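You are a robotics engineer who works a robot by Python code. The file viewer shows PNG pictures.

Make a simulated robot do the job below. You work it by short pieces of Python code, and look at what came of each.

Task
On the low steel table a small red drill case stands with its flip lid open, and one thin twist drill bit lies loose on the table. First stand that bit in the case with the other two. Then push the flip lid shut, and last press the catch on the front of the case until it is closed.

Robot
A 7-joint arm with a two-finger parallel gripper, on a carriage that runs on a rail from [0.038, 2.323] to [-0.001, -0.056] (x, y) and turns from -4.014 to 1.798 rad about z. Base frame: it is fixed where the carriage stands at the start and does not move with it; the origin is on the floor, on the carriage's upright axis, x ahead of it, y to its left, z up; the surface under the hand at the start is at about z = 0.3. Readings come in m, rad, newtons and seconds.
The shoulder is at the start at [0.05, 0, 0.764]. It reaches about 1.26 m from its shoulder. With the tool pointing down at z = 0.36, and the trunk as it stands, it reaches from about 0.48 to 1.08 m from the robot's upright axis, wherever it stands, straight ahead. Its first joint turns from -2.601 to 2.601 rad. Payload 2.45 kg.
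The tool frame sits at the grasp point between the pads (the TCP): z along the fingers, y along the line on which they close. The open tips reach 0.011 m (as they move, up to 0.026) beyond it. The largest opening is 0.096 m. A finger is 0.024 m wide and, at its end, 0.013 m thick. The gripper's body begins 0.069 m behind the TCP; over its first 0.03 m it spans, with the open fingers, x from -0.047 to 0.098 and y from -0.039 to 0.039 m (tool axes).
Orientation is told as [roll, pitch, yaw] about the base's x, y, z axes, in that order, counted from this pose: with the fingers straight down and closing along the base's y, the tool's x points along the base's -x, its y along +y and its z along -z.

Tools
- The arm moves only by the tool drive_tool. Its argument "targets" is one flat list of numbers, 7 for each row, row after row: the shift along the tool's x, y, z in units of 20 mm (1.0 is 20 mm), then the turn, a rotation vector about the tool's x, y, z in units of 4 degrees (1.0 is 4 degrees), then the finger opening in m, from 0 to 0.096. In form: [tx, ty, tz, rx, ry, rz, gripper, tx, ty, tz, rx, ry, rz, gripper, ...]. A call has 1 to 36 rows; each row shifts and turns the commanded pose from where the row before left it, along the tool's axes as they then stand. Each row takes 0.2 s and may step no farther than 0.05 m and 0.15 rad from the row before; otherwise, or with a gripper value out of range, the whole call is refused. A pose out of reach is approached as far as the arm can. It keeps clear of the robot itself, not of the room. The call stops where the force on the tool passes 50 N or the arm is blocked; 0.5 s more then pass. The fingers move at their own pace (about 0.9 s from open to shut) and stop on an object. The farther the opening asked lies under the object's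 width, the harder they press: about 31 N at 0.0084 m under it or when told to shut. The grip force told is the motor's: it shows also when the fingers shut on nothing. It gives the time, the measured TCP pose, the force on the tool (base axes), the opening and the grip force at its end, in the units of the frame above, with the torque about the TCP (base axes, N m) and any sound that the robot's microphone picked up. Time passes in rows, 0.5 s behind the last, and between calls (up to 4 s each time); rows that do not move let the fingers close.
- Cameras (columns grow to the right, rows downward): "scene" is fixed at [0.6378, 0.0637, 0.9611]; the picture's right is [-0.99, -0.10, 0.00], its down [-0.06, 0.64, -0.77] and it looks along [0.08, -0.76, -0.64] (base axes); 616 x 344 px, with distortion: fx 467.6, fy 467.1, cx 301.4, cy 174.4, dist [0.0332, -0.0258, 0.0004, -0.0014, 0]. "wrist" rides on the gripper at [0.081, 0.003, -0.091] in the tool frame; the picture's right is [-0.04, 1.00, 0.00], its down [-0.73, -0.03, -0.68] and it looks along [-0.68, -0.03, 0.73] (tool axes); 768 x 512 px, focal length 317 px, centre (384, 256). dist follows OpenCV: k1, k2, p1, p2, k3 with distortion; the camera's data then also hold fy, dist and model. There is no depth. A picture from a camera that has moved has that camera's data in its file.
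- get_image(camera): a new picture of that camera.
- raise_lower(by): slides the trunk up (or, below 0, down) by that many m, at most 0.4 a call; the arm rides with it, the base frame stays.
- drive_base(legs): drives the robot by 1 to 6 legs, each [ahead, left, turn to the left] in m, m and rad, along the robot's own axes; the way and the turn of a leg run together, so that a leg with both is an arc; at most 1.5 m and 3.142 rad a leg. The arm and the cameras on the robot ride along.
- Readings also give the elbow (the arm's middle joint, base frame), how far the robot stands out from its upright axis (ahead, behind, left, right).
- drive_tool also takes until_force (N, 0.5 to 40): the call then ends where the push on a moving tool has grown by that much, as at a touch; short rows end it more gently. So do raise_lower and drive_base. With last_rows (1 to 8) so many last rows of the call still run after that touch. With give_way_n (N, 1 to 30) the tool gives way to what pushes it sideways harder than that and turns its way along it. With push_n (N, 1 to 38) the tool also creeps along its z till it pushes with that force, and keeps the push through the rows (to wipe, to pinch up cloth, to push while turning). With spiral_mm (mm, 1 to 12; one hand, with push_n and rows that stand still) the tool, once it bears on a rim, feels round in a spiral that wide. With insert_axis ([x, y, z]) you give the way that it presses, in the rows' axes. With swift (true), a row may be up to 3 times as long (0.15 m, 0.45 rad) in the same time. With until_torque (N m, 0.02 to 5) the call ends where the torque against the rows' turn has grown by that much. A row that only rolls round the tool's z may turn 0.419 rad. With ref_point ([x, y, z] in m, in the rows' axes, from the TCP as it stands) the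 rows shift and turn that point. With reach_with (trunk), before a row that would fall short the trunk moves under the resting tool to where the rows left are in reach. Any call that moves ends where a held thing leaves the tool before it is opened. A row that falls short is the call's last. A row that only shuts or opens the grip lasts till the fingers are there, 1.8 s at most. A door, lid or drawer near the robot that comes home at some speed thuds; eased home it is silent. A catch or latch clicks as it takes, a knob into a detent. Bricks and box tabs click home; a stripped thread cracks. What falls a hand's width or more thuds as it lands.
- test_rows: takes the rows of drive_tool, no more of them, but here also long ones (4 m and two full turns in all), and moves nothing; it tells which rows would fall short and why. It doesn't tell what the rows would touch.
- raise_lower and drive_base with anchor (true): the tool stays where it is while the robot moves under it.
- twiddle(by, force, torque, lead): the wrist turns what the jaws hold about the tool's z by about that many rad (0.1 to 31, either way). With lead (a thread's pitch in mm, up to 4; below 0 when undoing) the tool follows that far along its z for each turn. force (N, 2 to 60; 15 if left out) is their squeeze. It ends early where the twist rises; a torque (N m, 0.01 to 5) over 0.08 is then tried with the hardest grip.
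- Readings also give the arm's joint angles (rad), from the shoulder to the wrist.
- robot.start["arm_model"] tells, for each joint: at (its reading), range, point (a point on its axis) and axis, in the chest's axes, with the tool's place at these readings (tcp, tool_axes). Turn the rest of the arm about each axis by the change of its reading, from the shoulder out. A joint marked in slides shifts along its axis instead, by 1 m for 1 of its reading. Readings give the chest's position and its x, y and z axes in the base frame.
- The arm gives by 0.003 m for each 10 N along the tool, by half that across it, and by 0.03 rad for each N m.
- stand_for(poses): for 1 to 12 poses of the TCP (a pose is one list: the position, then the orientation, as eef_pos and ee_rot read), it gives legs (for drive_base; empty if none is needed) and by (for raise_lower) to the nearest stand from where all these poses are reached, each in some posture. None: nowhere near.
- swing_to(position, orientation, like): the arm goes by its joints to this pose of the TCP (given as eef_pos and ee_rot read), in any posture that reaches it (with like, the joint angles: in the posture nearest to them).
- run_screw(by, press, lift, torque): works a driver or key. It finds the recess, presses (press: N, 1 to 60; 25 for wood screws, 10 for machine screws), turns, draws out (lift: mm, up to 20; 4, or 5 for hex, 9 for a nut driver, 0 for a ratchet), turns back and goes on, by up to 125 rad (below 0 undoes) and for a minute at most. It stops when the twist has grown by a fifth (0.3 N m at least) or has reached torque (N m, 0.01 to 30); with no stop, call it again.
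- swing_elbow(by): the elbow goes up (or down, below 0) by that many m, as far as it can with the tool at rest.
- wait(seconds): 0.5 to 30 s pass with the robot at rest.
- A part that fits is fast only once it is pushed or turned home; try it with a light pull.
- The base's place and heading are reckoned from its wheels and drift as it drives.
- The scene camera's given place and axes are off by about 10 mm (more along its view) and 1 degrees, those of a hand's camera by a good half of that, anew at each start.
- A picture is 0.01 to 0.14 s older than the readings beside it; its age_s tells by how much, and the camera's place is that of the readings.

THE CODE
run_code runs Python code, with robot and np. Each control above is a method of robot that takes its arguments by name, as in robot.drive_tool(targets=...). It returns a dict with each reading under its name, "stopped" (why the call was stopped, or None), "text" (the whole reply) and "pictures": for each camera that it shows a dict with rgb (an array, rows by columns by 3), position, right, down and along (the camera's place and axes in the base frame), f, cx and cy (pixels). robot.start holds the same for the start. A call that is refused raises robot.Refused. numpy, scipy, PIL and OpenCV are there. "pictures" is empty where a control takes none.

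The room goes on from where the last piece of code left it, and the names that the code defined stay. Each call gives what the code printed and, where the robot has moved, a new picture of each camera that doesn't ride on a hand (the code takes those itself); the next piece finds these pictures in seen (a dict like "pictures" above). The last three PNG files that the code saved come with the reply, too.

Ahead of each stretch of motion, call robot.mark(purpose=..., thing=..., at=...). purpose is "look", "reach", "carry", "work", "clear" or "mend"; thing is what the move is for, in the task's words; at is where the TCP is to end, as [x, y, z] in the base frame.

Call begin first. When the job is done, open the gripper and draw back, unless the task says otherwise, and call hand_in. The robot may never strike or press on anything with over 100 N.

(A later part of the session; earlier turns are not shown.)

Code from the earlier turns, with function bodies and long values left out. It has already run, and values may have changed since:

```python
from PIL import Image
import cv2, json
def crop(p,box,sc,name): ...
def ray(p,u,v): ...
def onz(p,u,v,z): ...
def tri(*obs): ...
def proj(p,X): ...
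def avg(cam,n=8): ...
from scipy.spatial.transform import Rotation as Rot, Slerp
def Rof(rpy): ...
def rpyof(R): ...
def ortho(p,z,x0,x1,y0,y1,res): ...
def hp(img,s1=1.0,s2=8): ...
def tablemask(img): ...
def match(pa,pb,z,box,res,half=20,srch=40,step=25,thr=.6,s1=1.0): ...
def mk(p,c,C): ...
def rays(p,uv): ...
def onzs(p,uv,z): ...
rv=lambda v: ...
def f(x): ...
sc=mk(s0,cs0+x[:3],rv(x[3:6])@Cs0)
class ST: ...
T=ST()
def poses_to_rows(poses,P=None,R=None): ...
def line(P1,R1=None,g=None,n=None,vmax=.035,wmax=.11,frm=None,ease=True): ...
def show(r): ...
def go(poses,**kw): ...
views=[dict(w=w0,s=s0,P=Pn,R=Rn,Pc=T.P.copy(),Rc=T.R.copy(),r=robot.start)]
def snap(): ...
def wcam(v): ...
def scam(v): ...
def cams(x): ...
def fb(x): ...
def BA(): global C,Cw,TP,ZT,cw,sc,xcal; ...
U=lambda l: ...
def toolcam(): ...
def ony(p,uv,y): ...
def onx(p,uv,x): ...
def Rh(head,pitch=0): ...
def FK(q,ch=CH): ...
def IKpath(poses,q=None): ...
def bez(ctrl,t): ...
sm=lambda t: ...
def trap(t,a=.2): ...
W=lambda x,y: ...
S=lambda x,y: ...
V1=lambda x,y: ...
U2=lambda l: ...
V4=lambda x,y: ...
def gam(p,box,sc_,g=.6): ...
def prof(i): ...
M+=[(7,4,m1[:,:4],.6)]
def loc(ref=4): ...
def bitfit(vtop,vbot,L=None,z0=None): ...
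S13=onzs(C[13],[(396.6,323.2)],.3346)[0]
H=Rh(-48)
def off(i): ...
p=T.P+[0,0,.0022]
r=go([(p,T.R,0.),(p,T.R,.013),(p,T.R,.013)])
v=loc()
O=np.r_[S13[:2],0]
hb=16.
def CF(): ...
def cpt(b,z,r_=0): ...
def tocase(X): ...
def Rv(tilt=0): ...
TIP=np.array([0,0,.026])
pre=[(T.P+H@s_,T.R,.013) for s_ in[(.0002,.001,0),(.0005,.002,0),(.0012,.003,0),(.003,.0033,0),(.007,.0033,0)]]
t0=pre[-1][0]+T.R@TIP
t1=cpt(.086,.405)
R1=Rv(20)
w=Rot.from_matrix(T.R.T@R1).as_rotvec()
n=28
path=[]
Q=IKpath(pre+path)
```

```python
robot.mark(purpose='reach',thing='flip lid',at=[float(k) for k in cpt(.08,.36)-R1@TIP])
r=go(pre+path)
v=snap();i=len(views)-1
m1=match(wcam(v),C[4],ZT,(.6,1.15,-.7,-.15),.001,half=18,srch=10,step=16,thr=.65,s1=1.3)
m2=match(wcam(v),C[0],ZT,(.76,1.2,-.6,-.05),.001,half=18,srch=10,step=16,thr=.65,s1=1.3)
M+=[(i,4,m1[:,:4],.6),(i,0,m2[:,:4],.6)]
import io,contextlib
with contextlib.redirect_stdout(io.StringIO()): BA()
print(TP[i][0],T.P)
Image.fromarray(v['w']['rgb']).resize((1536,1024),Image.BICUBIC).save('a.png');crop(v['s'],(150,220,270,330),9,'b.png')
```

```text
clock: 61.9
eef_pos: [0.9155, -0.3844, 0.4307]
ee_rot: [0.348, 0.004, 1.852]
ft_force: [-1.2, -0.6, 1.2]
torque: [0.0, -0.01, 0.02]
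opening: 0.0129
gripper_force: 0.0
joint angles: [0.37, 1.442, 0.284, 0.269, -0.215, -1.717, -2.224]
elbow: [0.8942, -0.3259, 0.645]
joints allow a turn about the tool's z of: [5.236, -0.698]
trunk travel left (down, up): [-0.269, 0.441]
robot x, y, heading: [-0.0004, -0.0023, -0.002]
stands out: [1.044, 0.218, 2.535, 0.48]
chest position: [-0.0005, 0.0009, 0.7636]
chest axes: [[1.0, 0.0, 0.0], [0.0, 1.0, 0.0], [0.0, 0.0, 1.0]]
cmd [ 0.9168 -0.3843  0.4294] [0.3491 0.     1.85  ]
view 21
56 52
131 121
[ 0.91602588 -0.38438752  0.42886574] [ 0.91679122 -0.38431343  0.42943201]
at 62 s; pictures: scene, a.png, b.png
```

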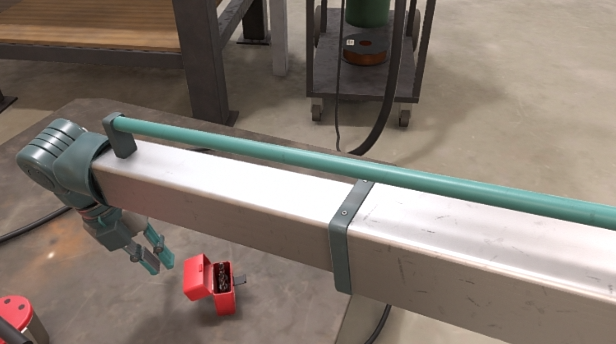

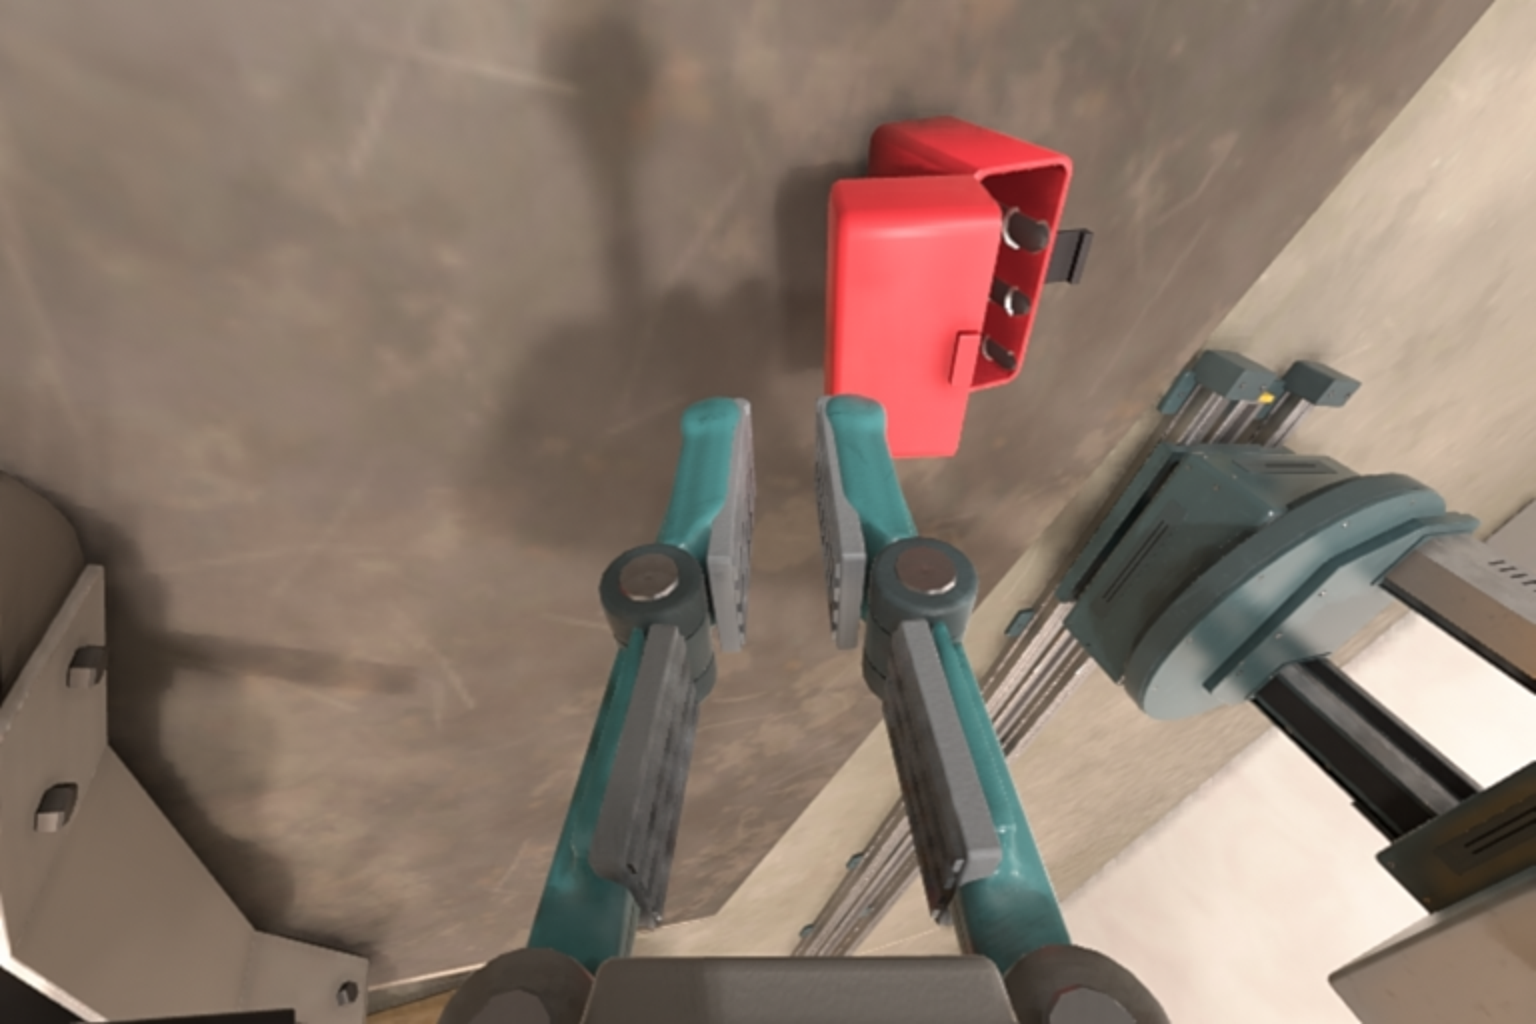

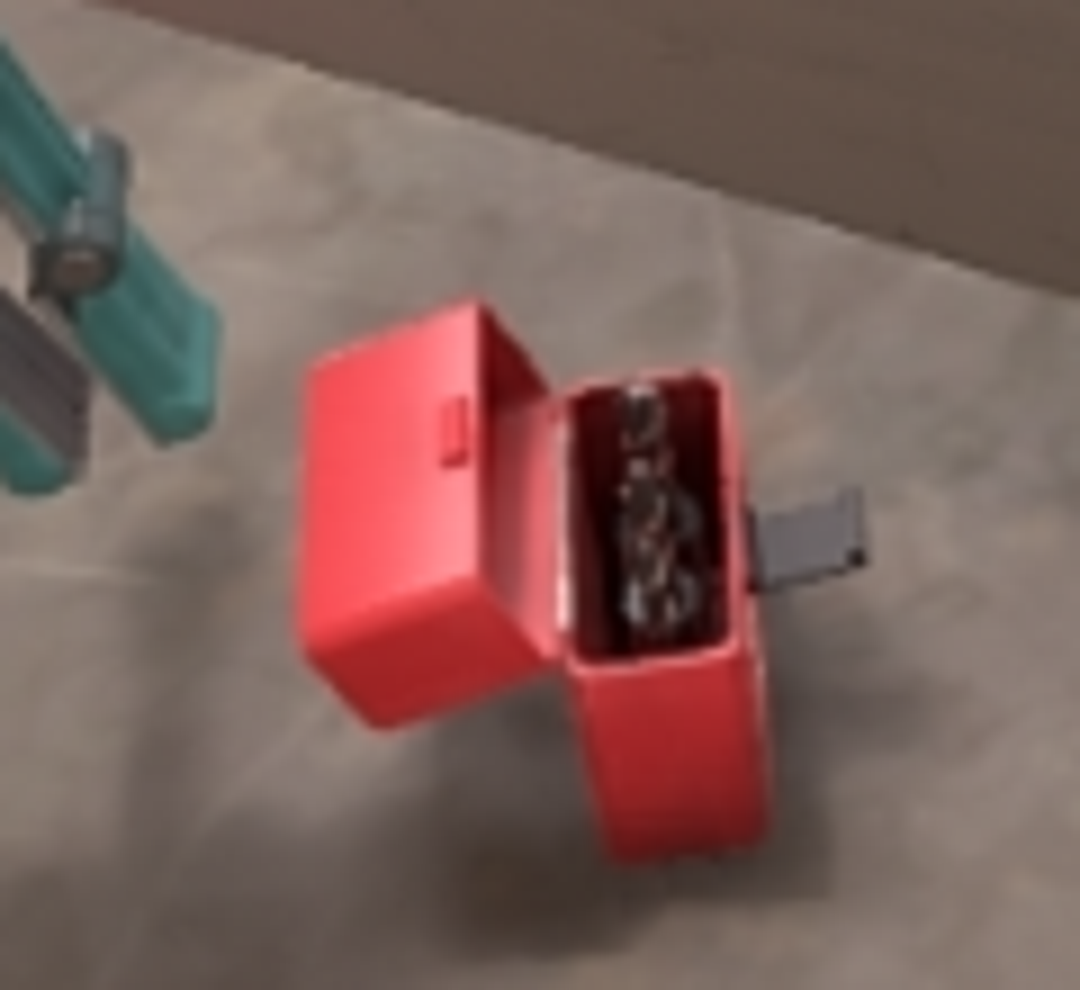

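```python
G=dict(hw=.0345,hd=.016,zr=.358,hb_=.0172,hz=.3585,lh=.035,ang=110,cb=-.018,cz=.343,cl=.024,ca=10)
def model(G):
    L=[]
    def box(prof,hw,col):
        for s_ in(-1,1):
            for a,b in zip(prof,prof[1:]+prof[:1]): L.append((cpt(a[0],a[1],s_*hw),cpt(b[0],b[1],s_*hw),col))
        for a in prof: L.append((cpt(a[0],a[1],-hw),cpt(a[0],a[1],hw),col))
    d=G['hd'];box([(-d,ZT),(d,ZT),(d,G['zr']),(-d,G['zr'])],G['hw'],(0,255,0))
    box([tuple(lidpt(b,z,G['ang'])) for b,z in[(-d,G['zr']),(d,G['zr']),(d,G['zr']+G['lh']),(-d,G['zr']+G['lh'])]],G['hw'],(0,255,255))
    a=np.radians(G['ca']);box([(G['cb'],G['cz']),(G['cb']-G['cl']*np.cos(a),G['cz']+G['cl']*np.sin(a))],.008,(255,255,0))
    return L
def lidpt(b,z,ang):
    a=np.radians(ang);x,y=b-G['hb_'],z-G['hz']
    return np.array([G['hb_']+x*np.cos(a)+y*np.sin(a),G['hz']-x*np.sin(a)+y*np.cos(a)])
def overlay(cam,box,s_,g=.8):
    im=np.ascontiguousarray(gam(cam,box,s_,g))
    for a,b,col in model(G):
        p=((proj(cam,np.array([a,b]))-box[:2])*s_).round().astype(int);cv2.line(im,tuple(map(int,p[0])),tuple(map(int,p[1])),col,1,cv2.LINE_AA)
    return im
Image.fromarray(overlay(C[21],(400,50,560,240),6)).save('a.png')
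Image.fromarray(overlay(scam(views[21]),(175,245,255,325),12)).save('b.png')
Wv=lambda x,y:(C[21],x/2,y/2);Sv=lambda x,y:(sc,150+x/9,220+y/9)
for k,a,b in[('catch-',(1091,231),(862,487)),('catch+',(1080,283),(866,548)),('lug-',(979,332),(467,396)),('lug+',(968,385),(466,456)),('f-',(1073,157),(735,368)),('f+',(1020,381),(748,655)),('big',(1043,240),(640,388)),('lidf+',(957,456),(476,578))]:
    t=tri(Wv(*a),Sv(*b));print(k,tocase(t[0]).round(4),t[1])
```

```text
catch- [[-0.0382 -0.0082  0.3476]] [0.0005, 0.0005]
catch+ [[-0.038   0.0075  0.3494]] [0.0004, 0.0004]
lug- [[ 0.0293 -0.0074  0.3893]] [0.0001, 0.0001]
lug+ [[0.0296 0.0069 0.3896]] [0.0002, 0.0002]
f- [[-0.0162 -0.0335  0.3566]] [0.001, 0.001]
f+ [[-0.0159  0.0341  0.3578]] [0.0, 0.0]
big [[ 0.0005 -0.019   0.3713]] [0.0006, 0.0006]
lidf+ [[0.0275 0.0321 0.3875]] [0.0005, 0.0005]
at 62 s; pictures: a.png, b.png
```

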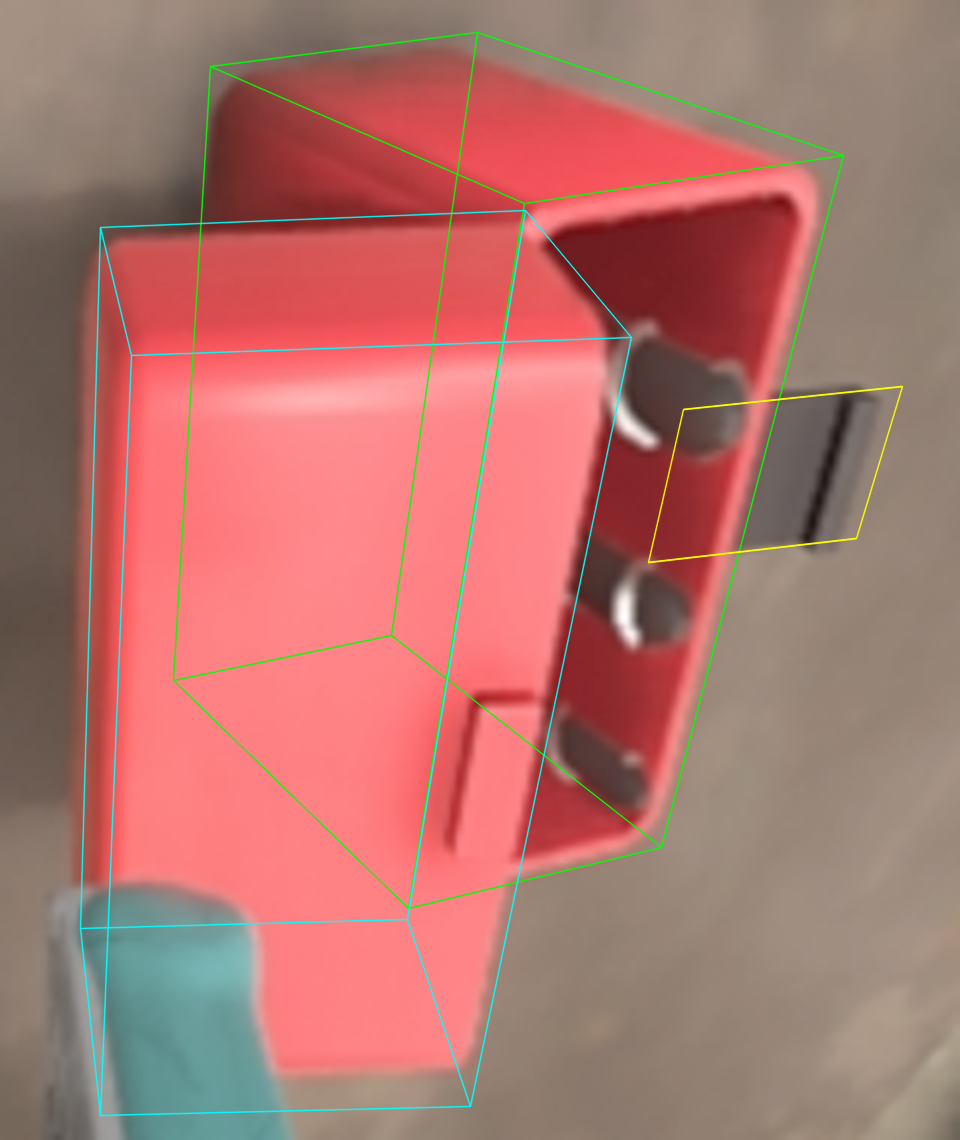

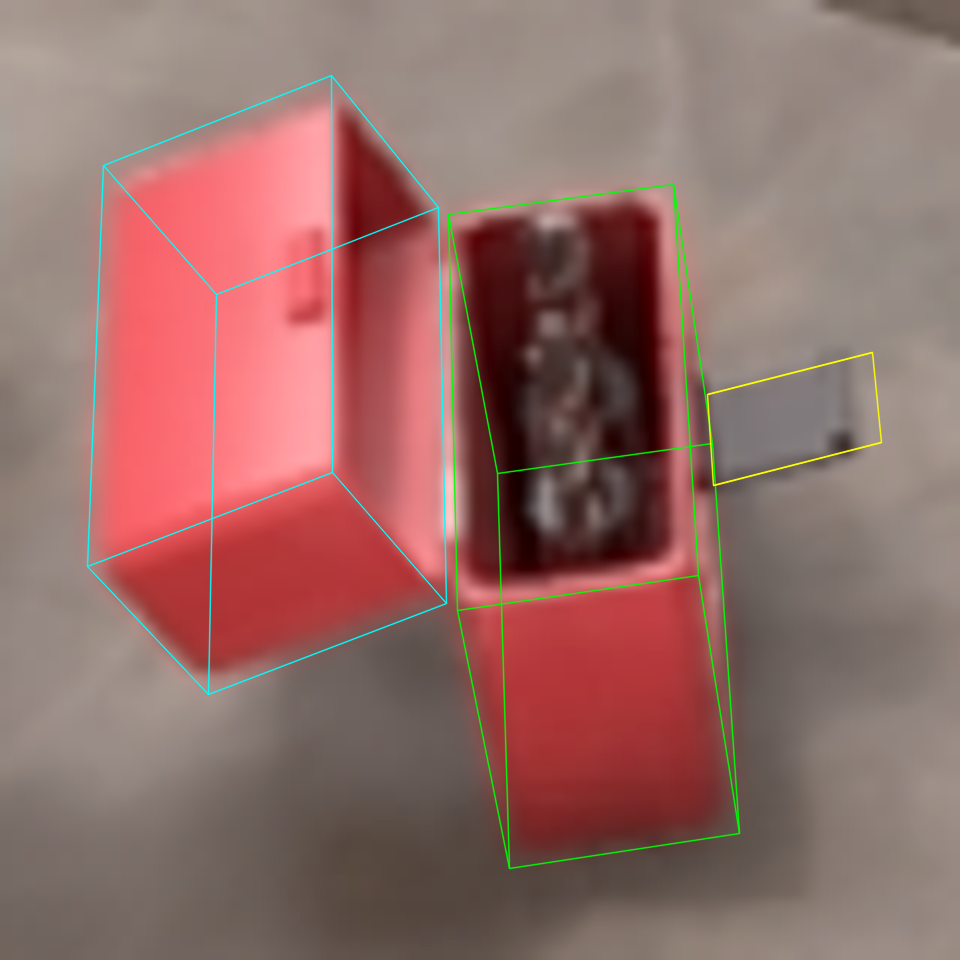

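```python
G.update(hw=.033,hd=.0153,zr=.3575,hb_=.0168,hz=.358,lh=.035,ang=110,cb=-.0175,cz=.345,cl=.0215,ca=2)
FC=np.array([0,.0135,.020]);rho=.006
def lidpose(ang,gap=0):
    k=(110-ang)/110;tilt=24*(1-sm(np.clip(k*1.05,0,1)));R=Rv(tilt)
    b,z=lidpt(.001-.011*k,G['zr']+G['lh']+rho+gap,ang);return (cpt(b,z)-R@FC,R,.013)
c0=T.P+T.R@FC;pe=lidpose(110,.004);c1=pe[0]+pe[1]@FC
app=[]
for t in np.arange(1,9)/8:
    R=Rv(20+4*sm(t));app.append((bez([c0,cpt(.080,.375),cpt(.076,.356),c1],float(trap(t,.3)))-R@FC,R,.013))
arc=[lidpose(110,.0015)]+[lidpose(a_) for a_ in(109,106,102,98,94,90,86,83)]
for P,R,g in app+arc: print(tocase(P+R@FC).round(4),tocase(P+R@[0,.0195,.026]).round(4),tocase(P+R@[0,.0255,-.021]).round(4))
print(lidpt(-.0153,.3925,110),lidpt(.0153,.3925,110))
print(robot.test_rows(targets=poses_to_rows(app+arc))['text']);print(IKpath(app+arc).round(3))
```

```text
[[ 0.0758 -0.      0.4109]] [[ 0.0681 -0.      0.4073]] [[ 0.0787 -0.      0.4535]]
[[0.0769 0.     0.3987]] [[0.0691 0.     0.3952]] [[ 0.0801 -0.      0.4413]]
[[ 0.0772 -0.      0.383 ]] [[ 0.0694 -0.      0.3796]] [[ 0.0809 -0.      0.4256]]
[[0.0759 0.     0.3707]] [[ 0.0681 -0.      0.3674]] [[0.0802 0.     0.4132]]
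[[ 0.0731 -0.      0.3625]] [[ 0.0652 -0.      0.3593]] [[0.0779 0.     0.4049]]
[[0.0688 0.     0.3583]] [[0.0609 0.     0.3551]] [[0.0741 0.     0.4007]]
[[0.0653 0.     0.3575]] [[0.0574 0.     0.3545]] [[0.0709 0.     0.3999]]
[[0.064  0.     0.3576]] [[ 0.0561 -0.      0.3546]] [[0.0697 0.     0.4   ]]
[[ 0.0617 -0.      0.3585]] [[ 0.0537 -0.      0.3554]] [[0.0674 0.     0.4008]]
[[ 0.0603 -0.      0.3598]] [[0.0523 0.     0.3568]] [[ 0.066  -0.      0.4022]]
[[0.0602 0.     0.3624]] [[ 0.0523 -0.      0.3594]] [[0.0658 0.     0.4048]]
[[ 0.0599 -0.      0.3658]] [[ 0.052  -0.      0.3627]] [[ 0.0653 -0.      0.4082]]
[[ 0.0593 -0.      0.3692]] [[0.0514 0.     0.366 ]] [[0.0643 0.     0.4116]]
[[0.0584 0.     0.3725]] [[ 0.0506 -0.      0.3693]] [[0.063 0.    0.415]]
[[ 0.0573 -0.      0.3758]] [[ 0.0495 -0.      0.3724]] [[ 0.0613 -0.      0.4183]]
[[0.0559 0.     0.379 ]] [[0.0482 0.     0.3755]] [[0.0593 0.     0.4216]]
[[0.0547 0.     0.3813]] [[0.0471 0.     0.3777]] [[0.0575 0.     0.4239]]
[0.06019824 0.37636444] [0.04973243 0.34760984]
every row is in reach
[[ 0.369  1.437  0.286  0.271 -0.212 -1.719 -2.221]
 [ 0.368  1.425  0.287  0.272 -0.216 -1.713 -2.217]
 [ 0.366  1.409  0.29   0.275 -0.222 -1.707 -2.213]
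 [ 0.365  1.396  0.292  0.277 -0.229 -1.705 -2.211]
 [ 0.365  1.387  0.292  0.277 -0.237 -1.707 -2.21 ]
 [ 0.366  1.382  0.292  0.277 -0.243 -1.71  -2.21 ]
 [ 0.367  1.38   0.292  0.277 -0.249 -1.714 -2.212]
 [ 0.368  1.38   0.291  0.276 -0.25  -1.716 -2.212]
 [ 0.369  1.38   0.29   0.275 -0.251 -1.716 -2.214]
 [ 0.37   1.381  0.29   0.275 -0.251 -1.717 -2.215]
 [ 0.37   1.384  0.289  0.274 -0.25  -1.718 -2.215]
 [ 0.371  1.387  0.288  0.273 -0.248 -1.717 -2.217]
 [ 0.373  1.391  0.287  0.272 -0.243 -1.714 -2.218]
 [ 0.375  1.395  0.285  0.27  -0.237 -1.709 -2.22 ]
 [ 0.377  1.399  0.283  0.268 -0.23  -1.701 -2.222]
 [ 0.38   1.403  0.281  0.266 -0.221 -1.692 -2.225]
 [ 0.383  1.406  0.279  0.264 -0.214 -1.684 -2.227]]
at 62 s; pictures: scene
```

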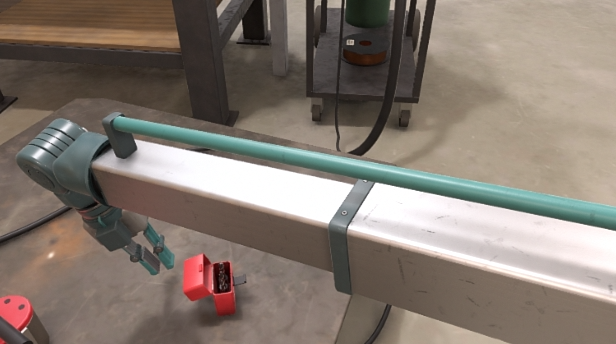

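```python
robot.mark(purpose='work',thing='flip lid',at=[float(k) for k in lidpose(0)[0]])
r=go(app+arc)
def loc2():
    v=snap();i=len(views)-1
    for ref,box in((4,(.6,1.15,-.7,-.15)),(0,(.76,1.2,-.6,-.05)),(21,(.66,1.1,-.55,-.1))):
        m=match(wcam(v),C[ref],ZT,box,.001,half=18,srch=10,step=18,thr=.65,s1=1.3)
        if len(m)>8: M.append((i,ref,m[:,:4],.6))
    with contextlib.redirect_stdout(io.StringIO()): BA()
    print('true',tocase(TP[i][0]).round(4),'cmd',tocase(T.P).round(4));return v,i
v,i=loc2();G['ang']=83
Image.fromarray(overlay(C[i],(260,60,600,400),3)).save('a.png')
Image.fromarray(overlay(scam(v),(160,235,260,325),10)).save('b.png')
```

```text
clock: 65.7
eef_pos: [0.8964, -0.3896, 0.3954]
ee_rot: [0.348, 0.001, 1.852]
ft_force: [0.6, 0.2, 0.1]
torque: [0.0, 0.0, -0.04]
opening: 0.0129
gripper_force: 0.1
joint angles: [0.382, 1.405, 0.278, 0.264, -0.216, -1.681, -2.229]
elbow: [0.8733, -0.3326, 0.6151]
joints allow a turn about the tool's z of: [5.236, -0.698]
trunk travel left (down, up): [-0.269, 0.441]
robot x, y, heading: [-0.0004, -0.0023, -0.002]
stands out: [1.024, 0.219, 2.535, 0.486]
chest position: [-0.0005, 0.0009, 0.7636]
chest axes: [[1.0, 0.0, 0.0], [0.0, 1.0, 0.0], [0.0, 0.0, 1.0]]
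cmd [ 0.897  -0.39    0.3955] [0.3498 0.     1.85  ]
view 22
31 28
98 86
100 88
true [[0.074  0.0001 0.3944]] cmd [[0.0743 0.     0.3955]]
at 66 s; pictures: scene, a.png, b.png
```

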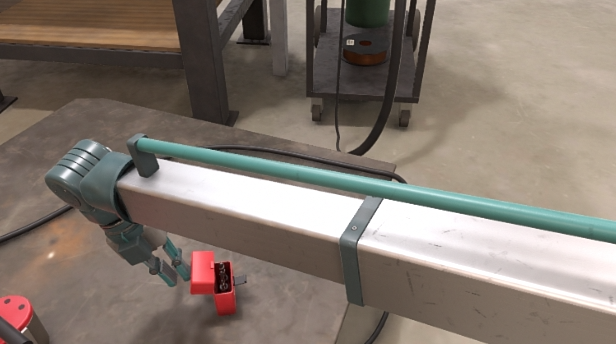

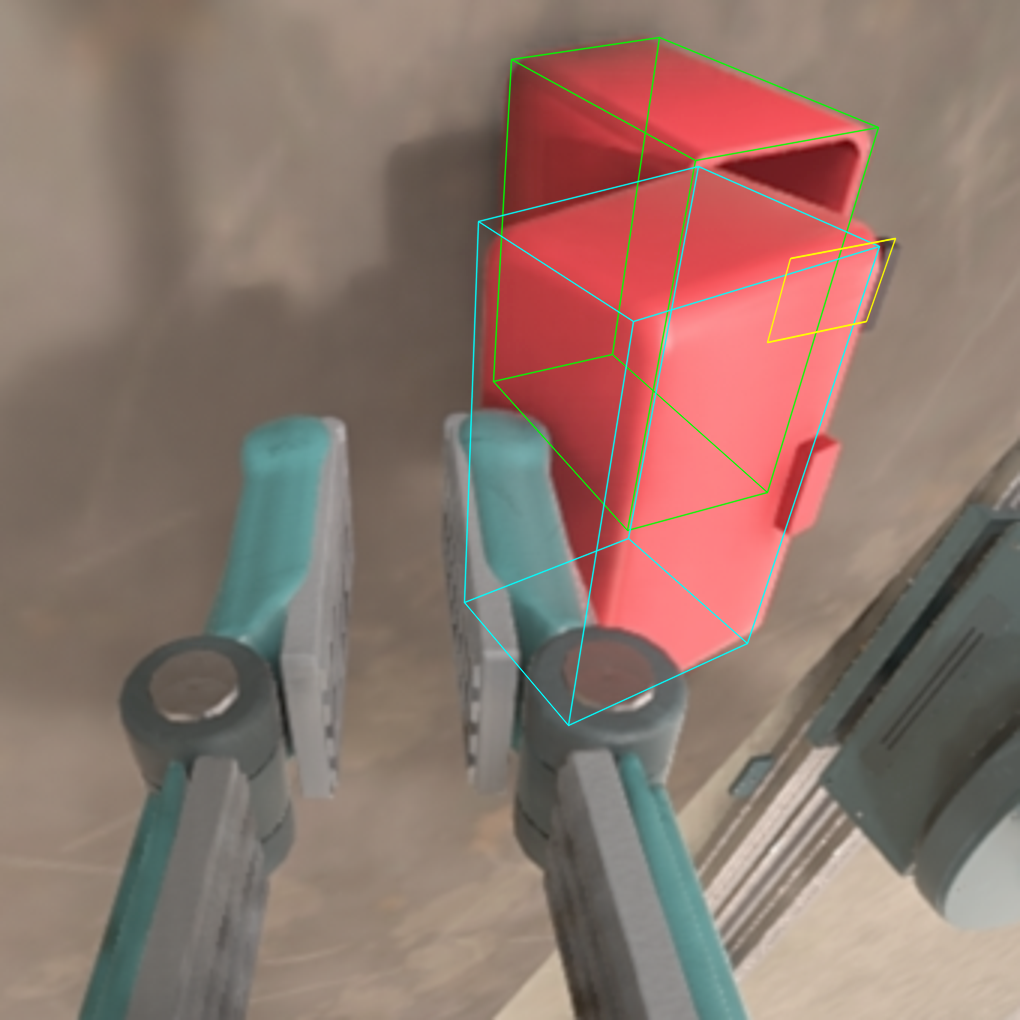

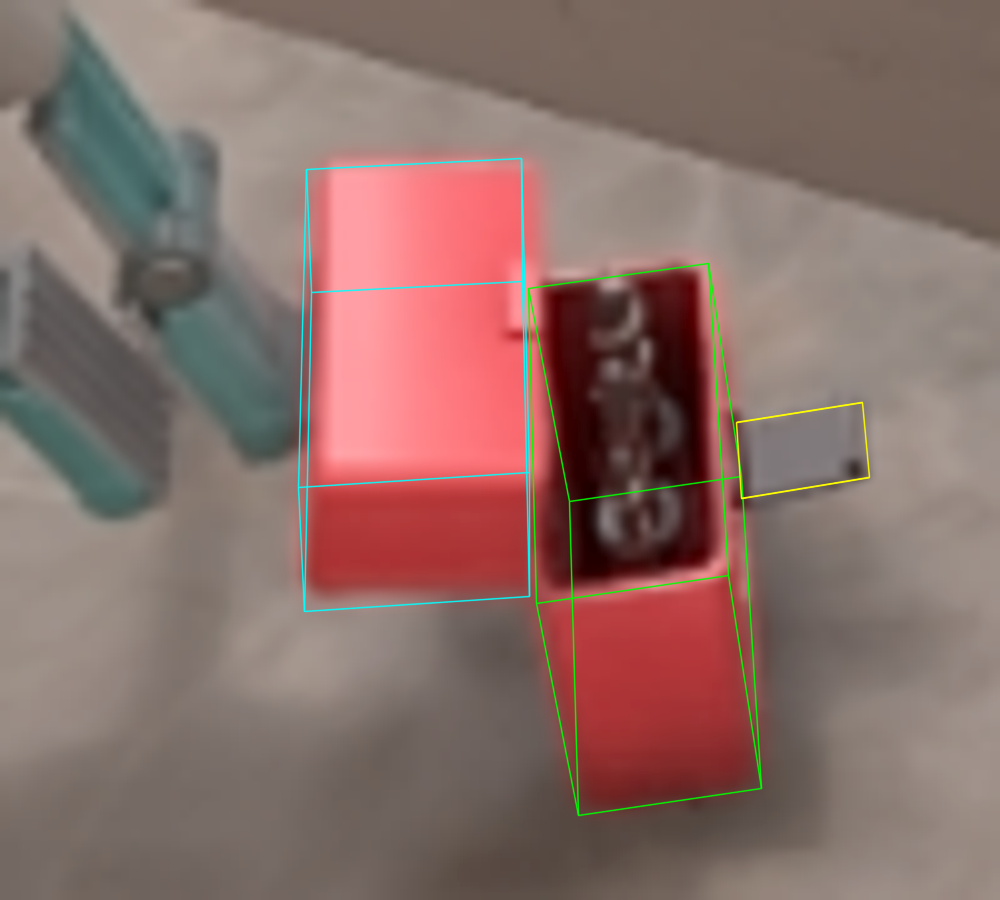

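```python
angs=[80,76,71,66,61,56,51,46,41,36,31,26,21,17,13,10,7.5,5,3,1.5,0]
path=[lidpose(a_) for a_ in angs]+[lidpose(0,-g_) for g_ in(.0008,.0016,.0024,.0032)]
r=go(path,until_force=4)
if r['stopped']: T.R=Rv(0);T.P=np.r_[path[-1][0][:2],r['eef_pos'][2]]
v,i=loc2();G['ang']=0
Image.fromarray(overlay(C[i],(260,40,600,380),3)).save('a.png')
Image.fromarray(overlay(scam(v),(175,225,275,325),10)).save('b.png')
```

```text
clock: 70.5
eef_pos: [0.8312, -0.4089, 0.4212]
ee_rot: [0.001, 0.001, 1.853]
ft_force: [0.3, 0.7, 2.0]
torque: [0.04, 0.06, 0.01]
opening: 0.0132
gripper_force: 0.8
joint angles: [0.482, 1.429, 0.222, 0.208, -0.003, -1.429, -2.335]
elbow: [0.7433, -0.3622, 0.652]
joints allow a turn about the tool's z of: [5.236, -0.524]
trunk travel left (down, up): [-0.269, 0.441]
robot x, y, heading: [-0.0004, -0.0023, -0.002]
stands out: [0.881, 0.219, 2.535, 0.515]
chest position: [-0.0006, 0.001, 0.7636]
chest axes: [[1.0, 0.0, 0.0002], [0.0, 1.0, -0.0001], [-0.0002, 0.0001, 1.0]]
heard: thud
stopped in row 21: the force on the tool changed by as much as was asked; the commanded pose now lies on the row's line, as far along as the tool got
cmd [ 0.8289 -0.4095  0.4153] [0.   0.   1.85]
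view 23
57 57
128 122
99 95
true [[0.0059 0.0002 0.4208]] cmd [[0.0035 0.     0.4212]]
at 70 s; pictures: scene, a.png, b.png
```

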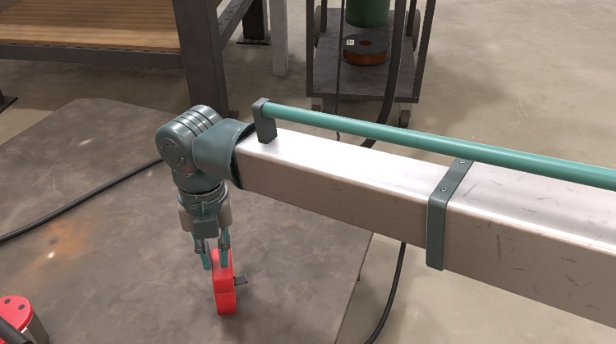

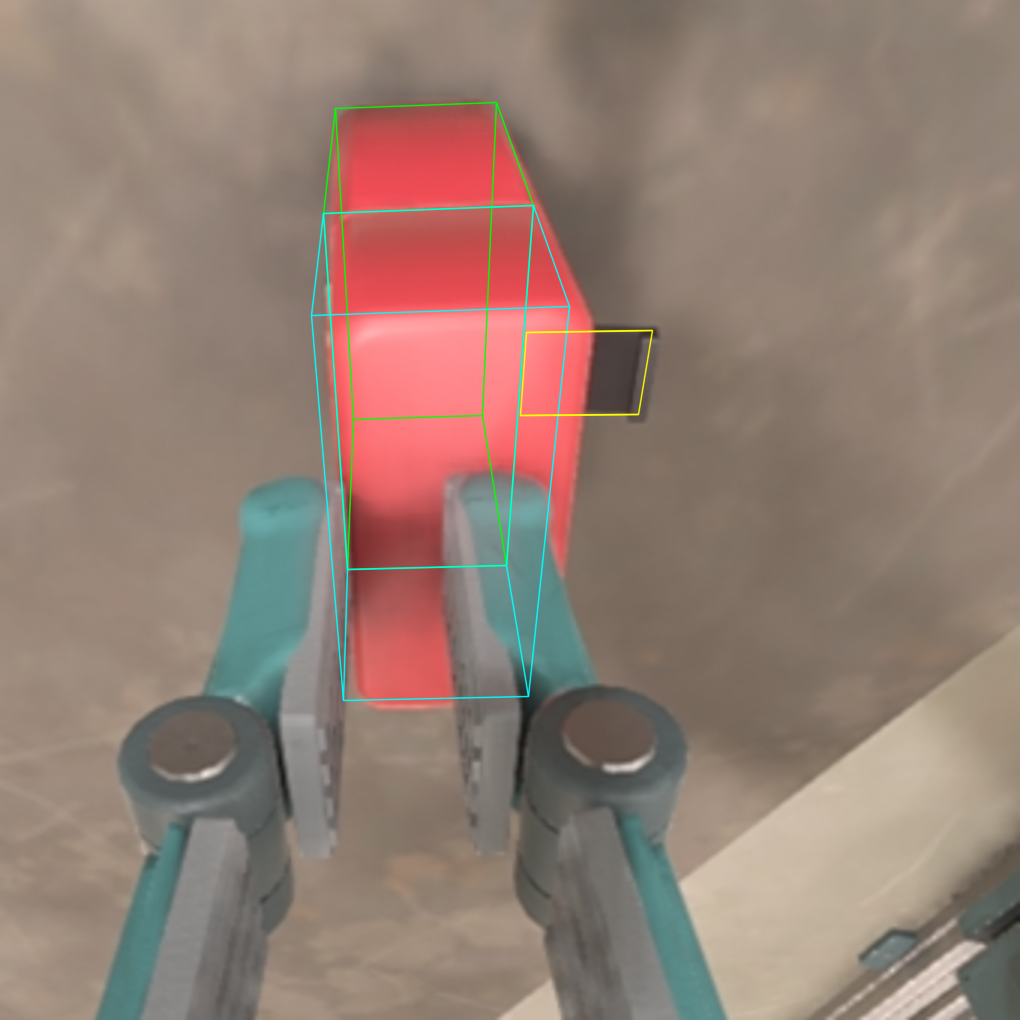

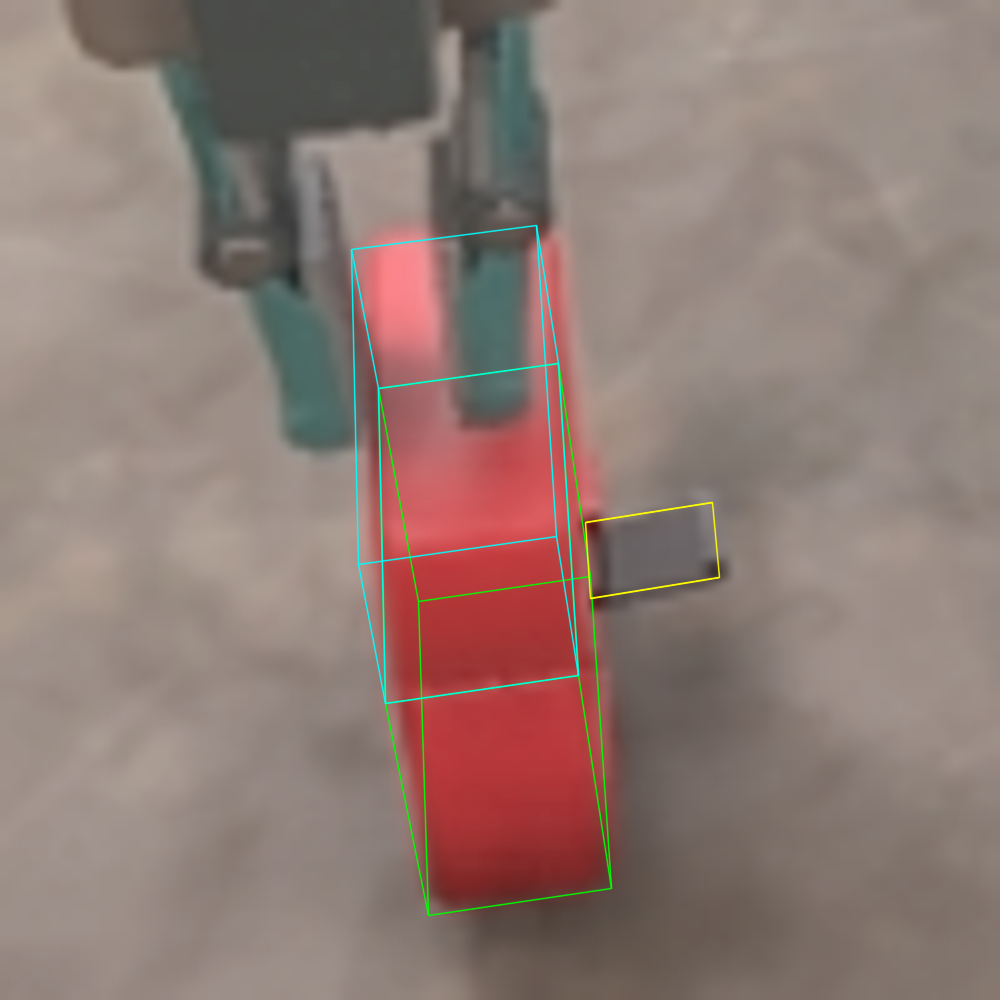

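```python
T.P=cpt(.0058,.4208);T.R=Rv(0);views[-1]['Pc']=T.P.copy()
def ext(g): return .026-(.064-np.sqrt(.064**2-(g/2-.0065)**2))
def padpose(b,z,tilt,g,s,gap=0):
    R=Rv(-tilt);return (cpt(b,z)-R@[0,g/2-gap,ext(g)-s],R,g)
def ctip(th): a=np.radians(th);return G['cb']-G['cl']*np.cos(a)-.001*np.sin(a),G['cz']+G['cl']*np.sin(a)-.001*np.cos(a)
lift=[(cpt(.0072,.4207),Rv(0),.013),(cpt(.0086,.4210),Rv(0),.013),(cpt(.009,.4235),Rv(0),.013),(cpt(.008,.427),Rv(0),.013)]
pe=padpose(*ctip(0),20,.082,.011,.0045);p0=lift[-1][0];n=17
app=[]
for t in np.arange(1,n+1)/n:
    k=float(sm(t**1.15));app.append((bez([p0,p0+cpt(-.03,.006)-O,pe[0]-pe[1][:,2]*.06,pe[0]],k),Rv(-20*sm(t*1.3)),.082))
def draw(poses,name,th=0):
    im=np.full((900,900,3),255,np.uint8);f=lambda b,z:(int(450+b*5000),int(880-(z-.3)*5000))
    cv2.rectangle(im,f(-.0153,.3),f(.0153,.3935),(255,0,0),2);cv2.line(im,f(G['cb'],G['cz']),f(*ctip(th)),(0,0,0),8)
    for j,(P,R,g) in enumerate(poses):
        e=ext(g)
        for s_ in(-1,1):
            pts=[(g/2+.013,e-.03),(g/2+.013,e),(g/2,e),(g/2,e-.042),(g/2+.001,e-.047),(.009,-.069),(0,-.069)]
            q=tocase([P+R@[0,s_*y,z] for y,z in pts]);cv2.polylines(im,[np.array([f(a[0],a[2]) for a in q])],False,(0,int(200*(1-j/len(poses))),int(255*j/len(poses))),1,cv2.LINE_AA)
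    Image.fromarray(im).save(name)
draw(lift+app,'a.png')
for P,R,g in app: print(tocase([P+R@[0,g/2,ext(g)],P+R@[0,.0065,.026]]).round(4).tolist())
print(robot.test_rows(targets=poses_to_rows(lift+app))['text'])
```

```text
[[-0.0333, -0.0, 0.4109], [0.0013, -0.0, 0.401]]
[[-0.0345, -0.0, 0.4105], [0.0003, -0.0, 0.4012]]
[[-0.0366, -0.0, 0.4099], [-0.0016, -0.0, 0.4015]]
[[-0.0394, -0.0, 0.4091], [-0.0043, -0.0, 0.4017]]
[[-0.0428, -0.0, 0.4077], [-0.0073, -0.0, 0.4016]]
[[-0.0462, -0.0, 0.4057], [-0.0105, 0.0, 0.401]]
[[-0.0492, 0.0, 0.4027], [-0.0134, 0.0, 0.3994]]
[[-0.0516, -0.0, 0.3985], [-0.0157, -0.0, 0.3966]]
[[-0.053, -0.0, 0.3929], [-0.017, -0.0, 0.3923]]
[[-0.0532, -0.0, 0.3858], [-0.0173, -0.0, 0.3863]]
[[-0.0523, 0.0, 0.3773], [-0.0164, 0.0, 0.3788]]
[[-0.0504, -0.0, 0.3678], [-0.0145, -0.0, 0.3699]]
[[-0.0479, 0.0, 0.3579], [-0.012, -0.0, 0.3603]]
[[-0.045, 0.0, 0.3484], [-0.0092, 0.0, 0.3507]]
[[-0.0423, 0.0, 0.3401], [-0.0064, 0.0, 0.3424]]
[[-0.0403, 0.0, 0.3343], [-0.0044, 0.0, 0.3366]]
[[-0.0395, 0.0, 0.3321], [-0.0036, 0.0, 0.3344]]
every row is in reach
at 70 s; pictures: scene, a.png
```

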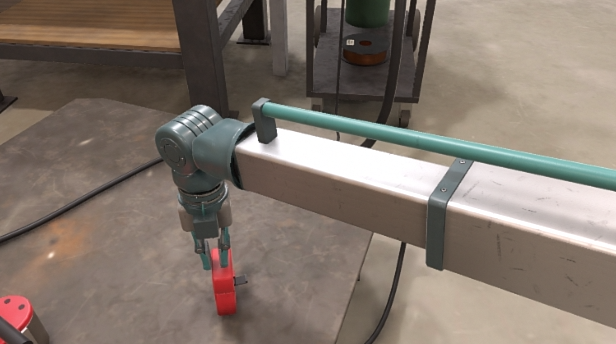

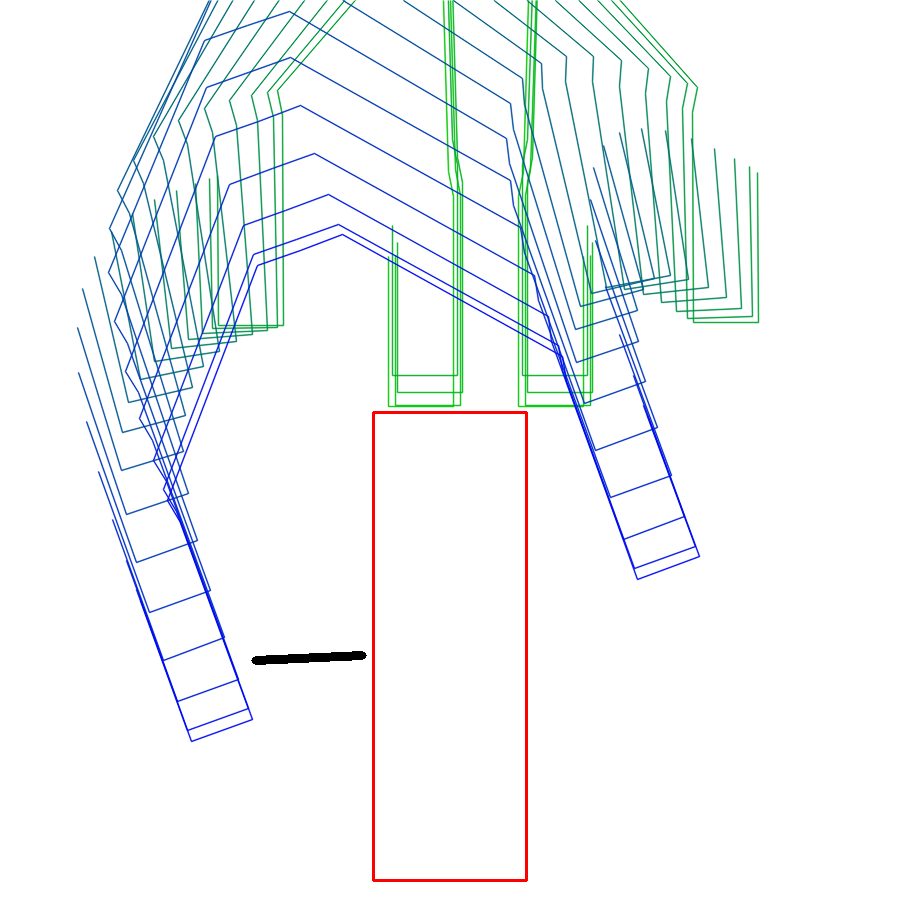

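```python
robot.mark(purpose='reach',thing='catch on the front of the case',at=[float(k) for k in app[-1][0]])
r=go(lift+app)
v,i=loc2()
Image.fromarray(overlay(C[i],(200,100,600,512),3)).save('a.png')
Image.fromarray(overlay(scam(v),(175,225,275,325),10)).save('b.png')
```

```text
clock: 75.0
eef_pos: [0.82, -0.4111, 0.3611]
ee_rot: [-0.347, 0.001, 1.854]
ft_force: [0.6, 0.2, -0.1]
torque: [0.02, 0.04, -0.02]
opening: 0.0818
gripper_force: 0.1
joint angles: [0.555, 1.333, 0.199, 0.187, 0.284, -1.11, -2.506]
elbow: [0.6636, -0.3808, 0.5894]
joints allow a turn about the tool's z of: [5.411, -0.349]
trunk travel left (down, up): [-0.269, 0.441]
robot x, y, heading: [-0.0004, -0.0023, -0.002]
stands out: [0.876, 0.219, 2.535, 0.529]
chest position: [-0.0005, 0.0009, 0.7636]
chest axes: [[1.0, 0.0, 0.0], [0.0, 1.0, 0.0], [0.0, 0.0, 1.0]]
cmd [ 0.8194 -0.4122  0.3611] [-0.3491  0.      1.85  ]
view 24
46 46
51 45
37 29
true [[-0.0054  0.0003  0.3606]] cmd [[-0.0064  0.      0.3611]]
at 75 s; pictures: scene, a.png, b.png
```

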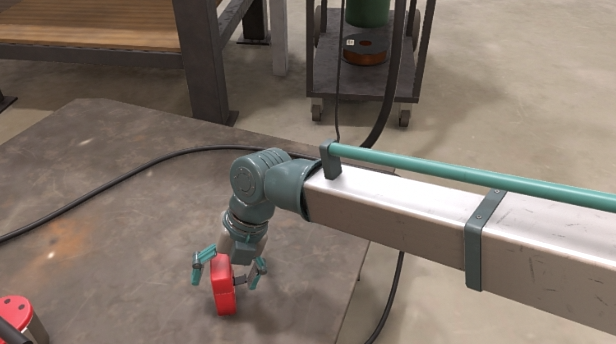

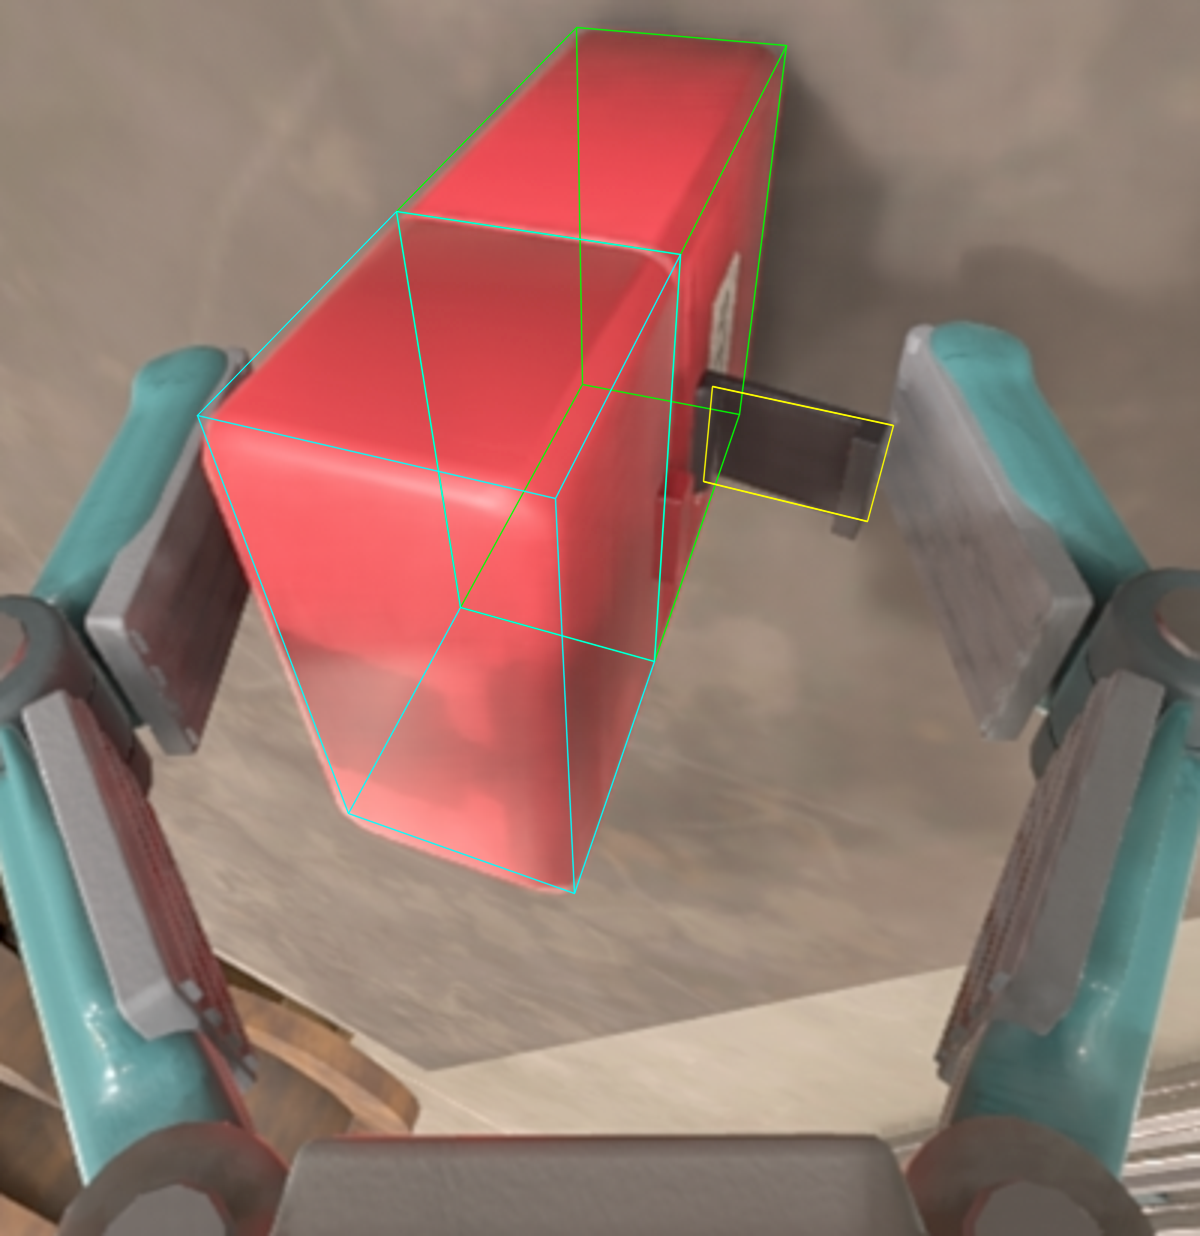

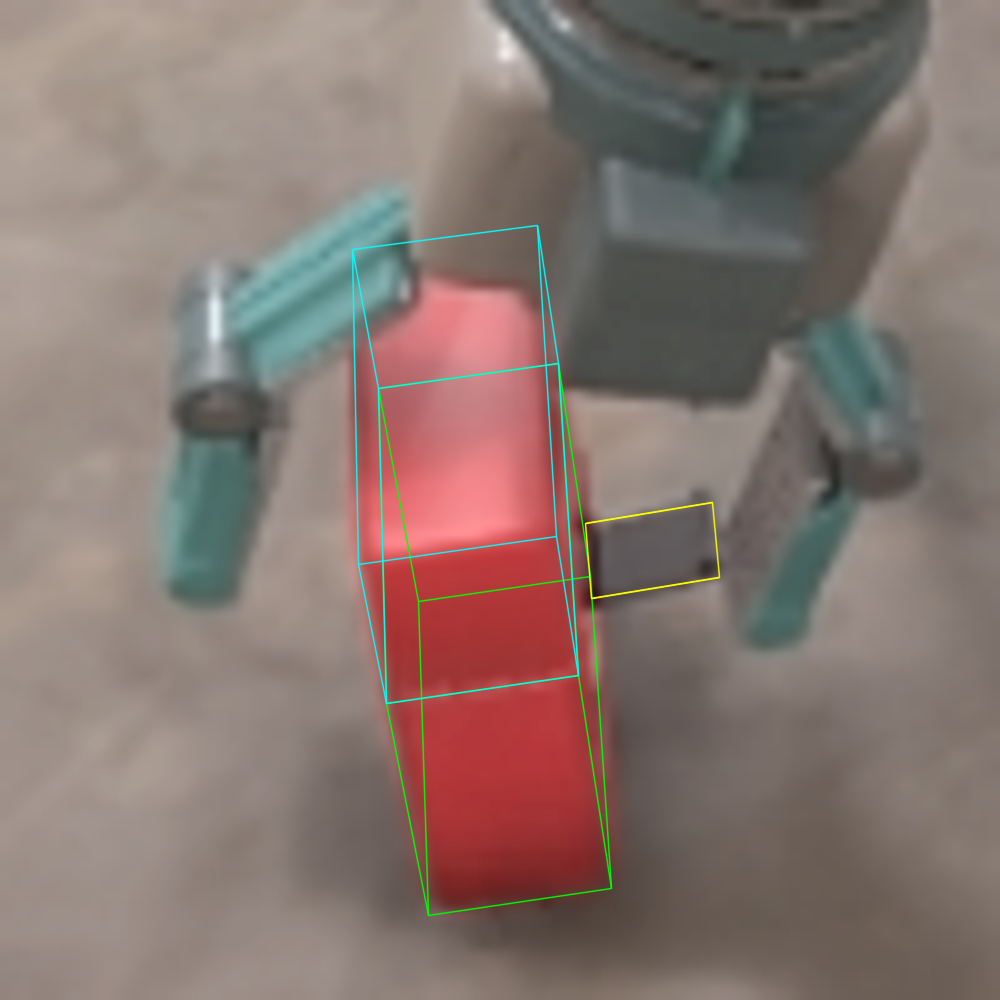

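```python
rows=[(0,20,.082,.013,.0025),(2,20,.082,.0135,.001),(7,20,.082,.013,.0006),(13,20,.082,.0125,.0005),(19,20,.082,.012,.0005),(25,19,.082,.0115,.0005),(31,17,.082,.011,.0005),(36,14.5,.078,.0105,.0005),(41,11.5,.074,.010,.0005),(46,8,.070,.0097,.0005),(50,5,.066,.0094,.0005),(54,2,.062,.0091,.0005),(58,0,.058,.0088,.0005)]
path=[padpose(*ctip(a[0]),*a[1:]) for a in rows]
robot.mark(purpose='work',thing='catch on the front of the case',at=[float(k) for k in cpt(-.0015,.383)])
r=go(path,until_force=5)
v,i=loc2();G['ca']=58
Image.fromarray(overlay(C[i],(200,80,600,450),3)).save('a.png')
Image.fromarray(overlay(scam(v),(175,225,275,325),10)).save('b.png')
```

```text
clock: 78.1
eef_pos: [0.8246, -0.4107, 0.3753]
ee_rot: [-0.001, 0.002, 1.853]
ft_force: [0.7, 0.7, -0.1]
torque: [0.01, 0.03, -0.02]
opening: 0.0586
gripper_force: 0.0
joint angles: [0.489, 1.377, 0.223, 0.209, -0.002, -1.375, -2.342]
elbow: [0.7375, -0.3655, 0.6126]
joints allow a turn about the tool's z of: [5.236, -0.524]
trunk travel left (down, up): [-0.269, 0.441]
robot x, y, heading: [-0.0004, -0.0023, -0.002]
stands out: [0.875, 0.218, 2.535, 0.518]
chest position: [-0.0005, 0.0009, 0.7636]
chest axes: [[1.0, 0.0, 0.0], [0.0, 1.0, 0.0], [0.0, 0.0, 1.0]]
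cmd [ 0.8244 -0.4108  0.3758] [0.   0.   1.85]
view 25
32 31
79 72
78 75
true [[-0.0003 -0.0006  0.3753]] cmd [[-0.0012 -0.      0.3758]]
at 78 s; pictures: scene, a.png, b.png
```

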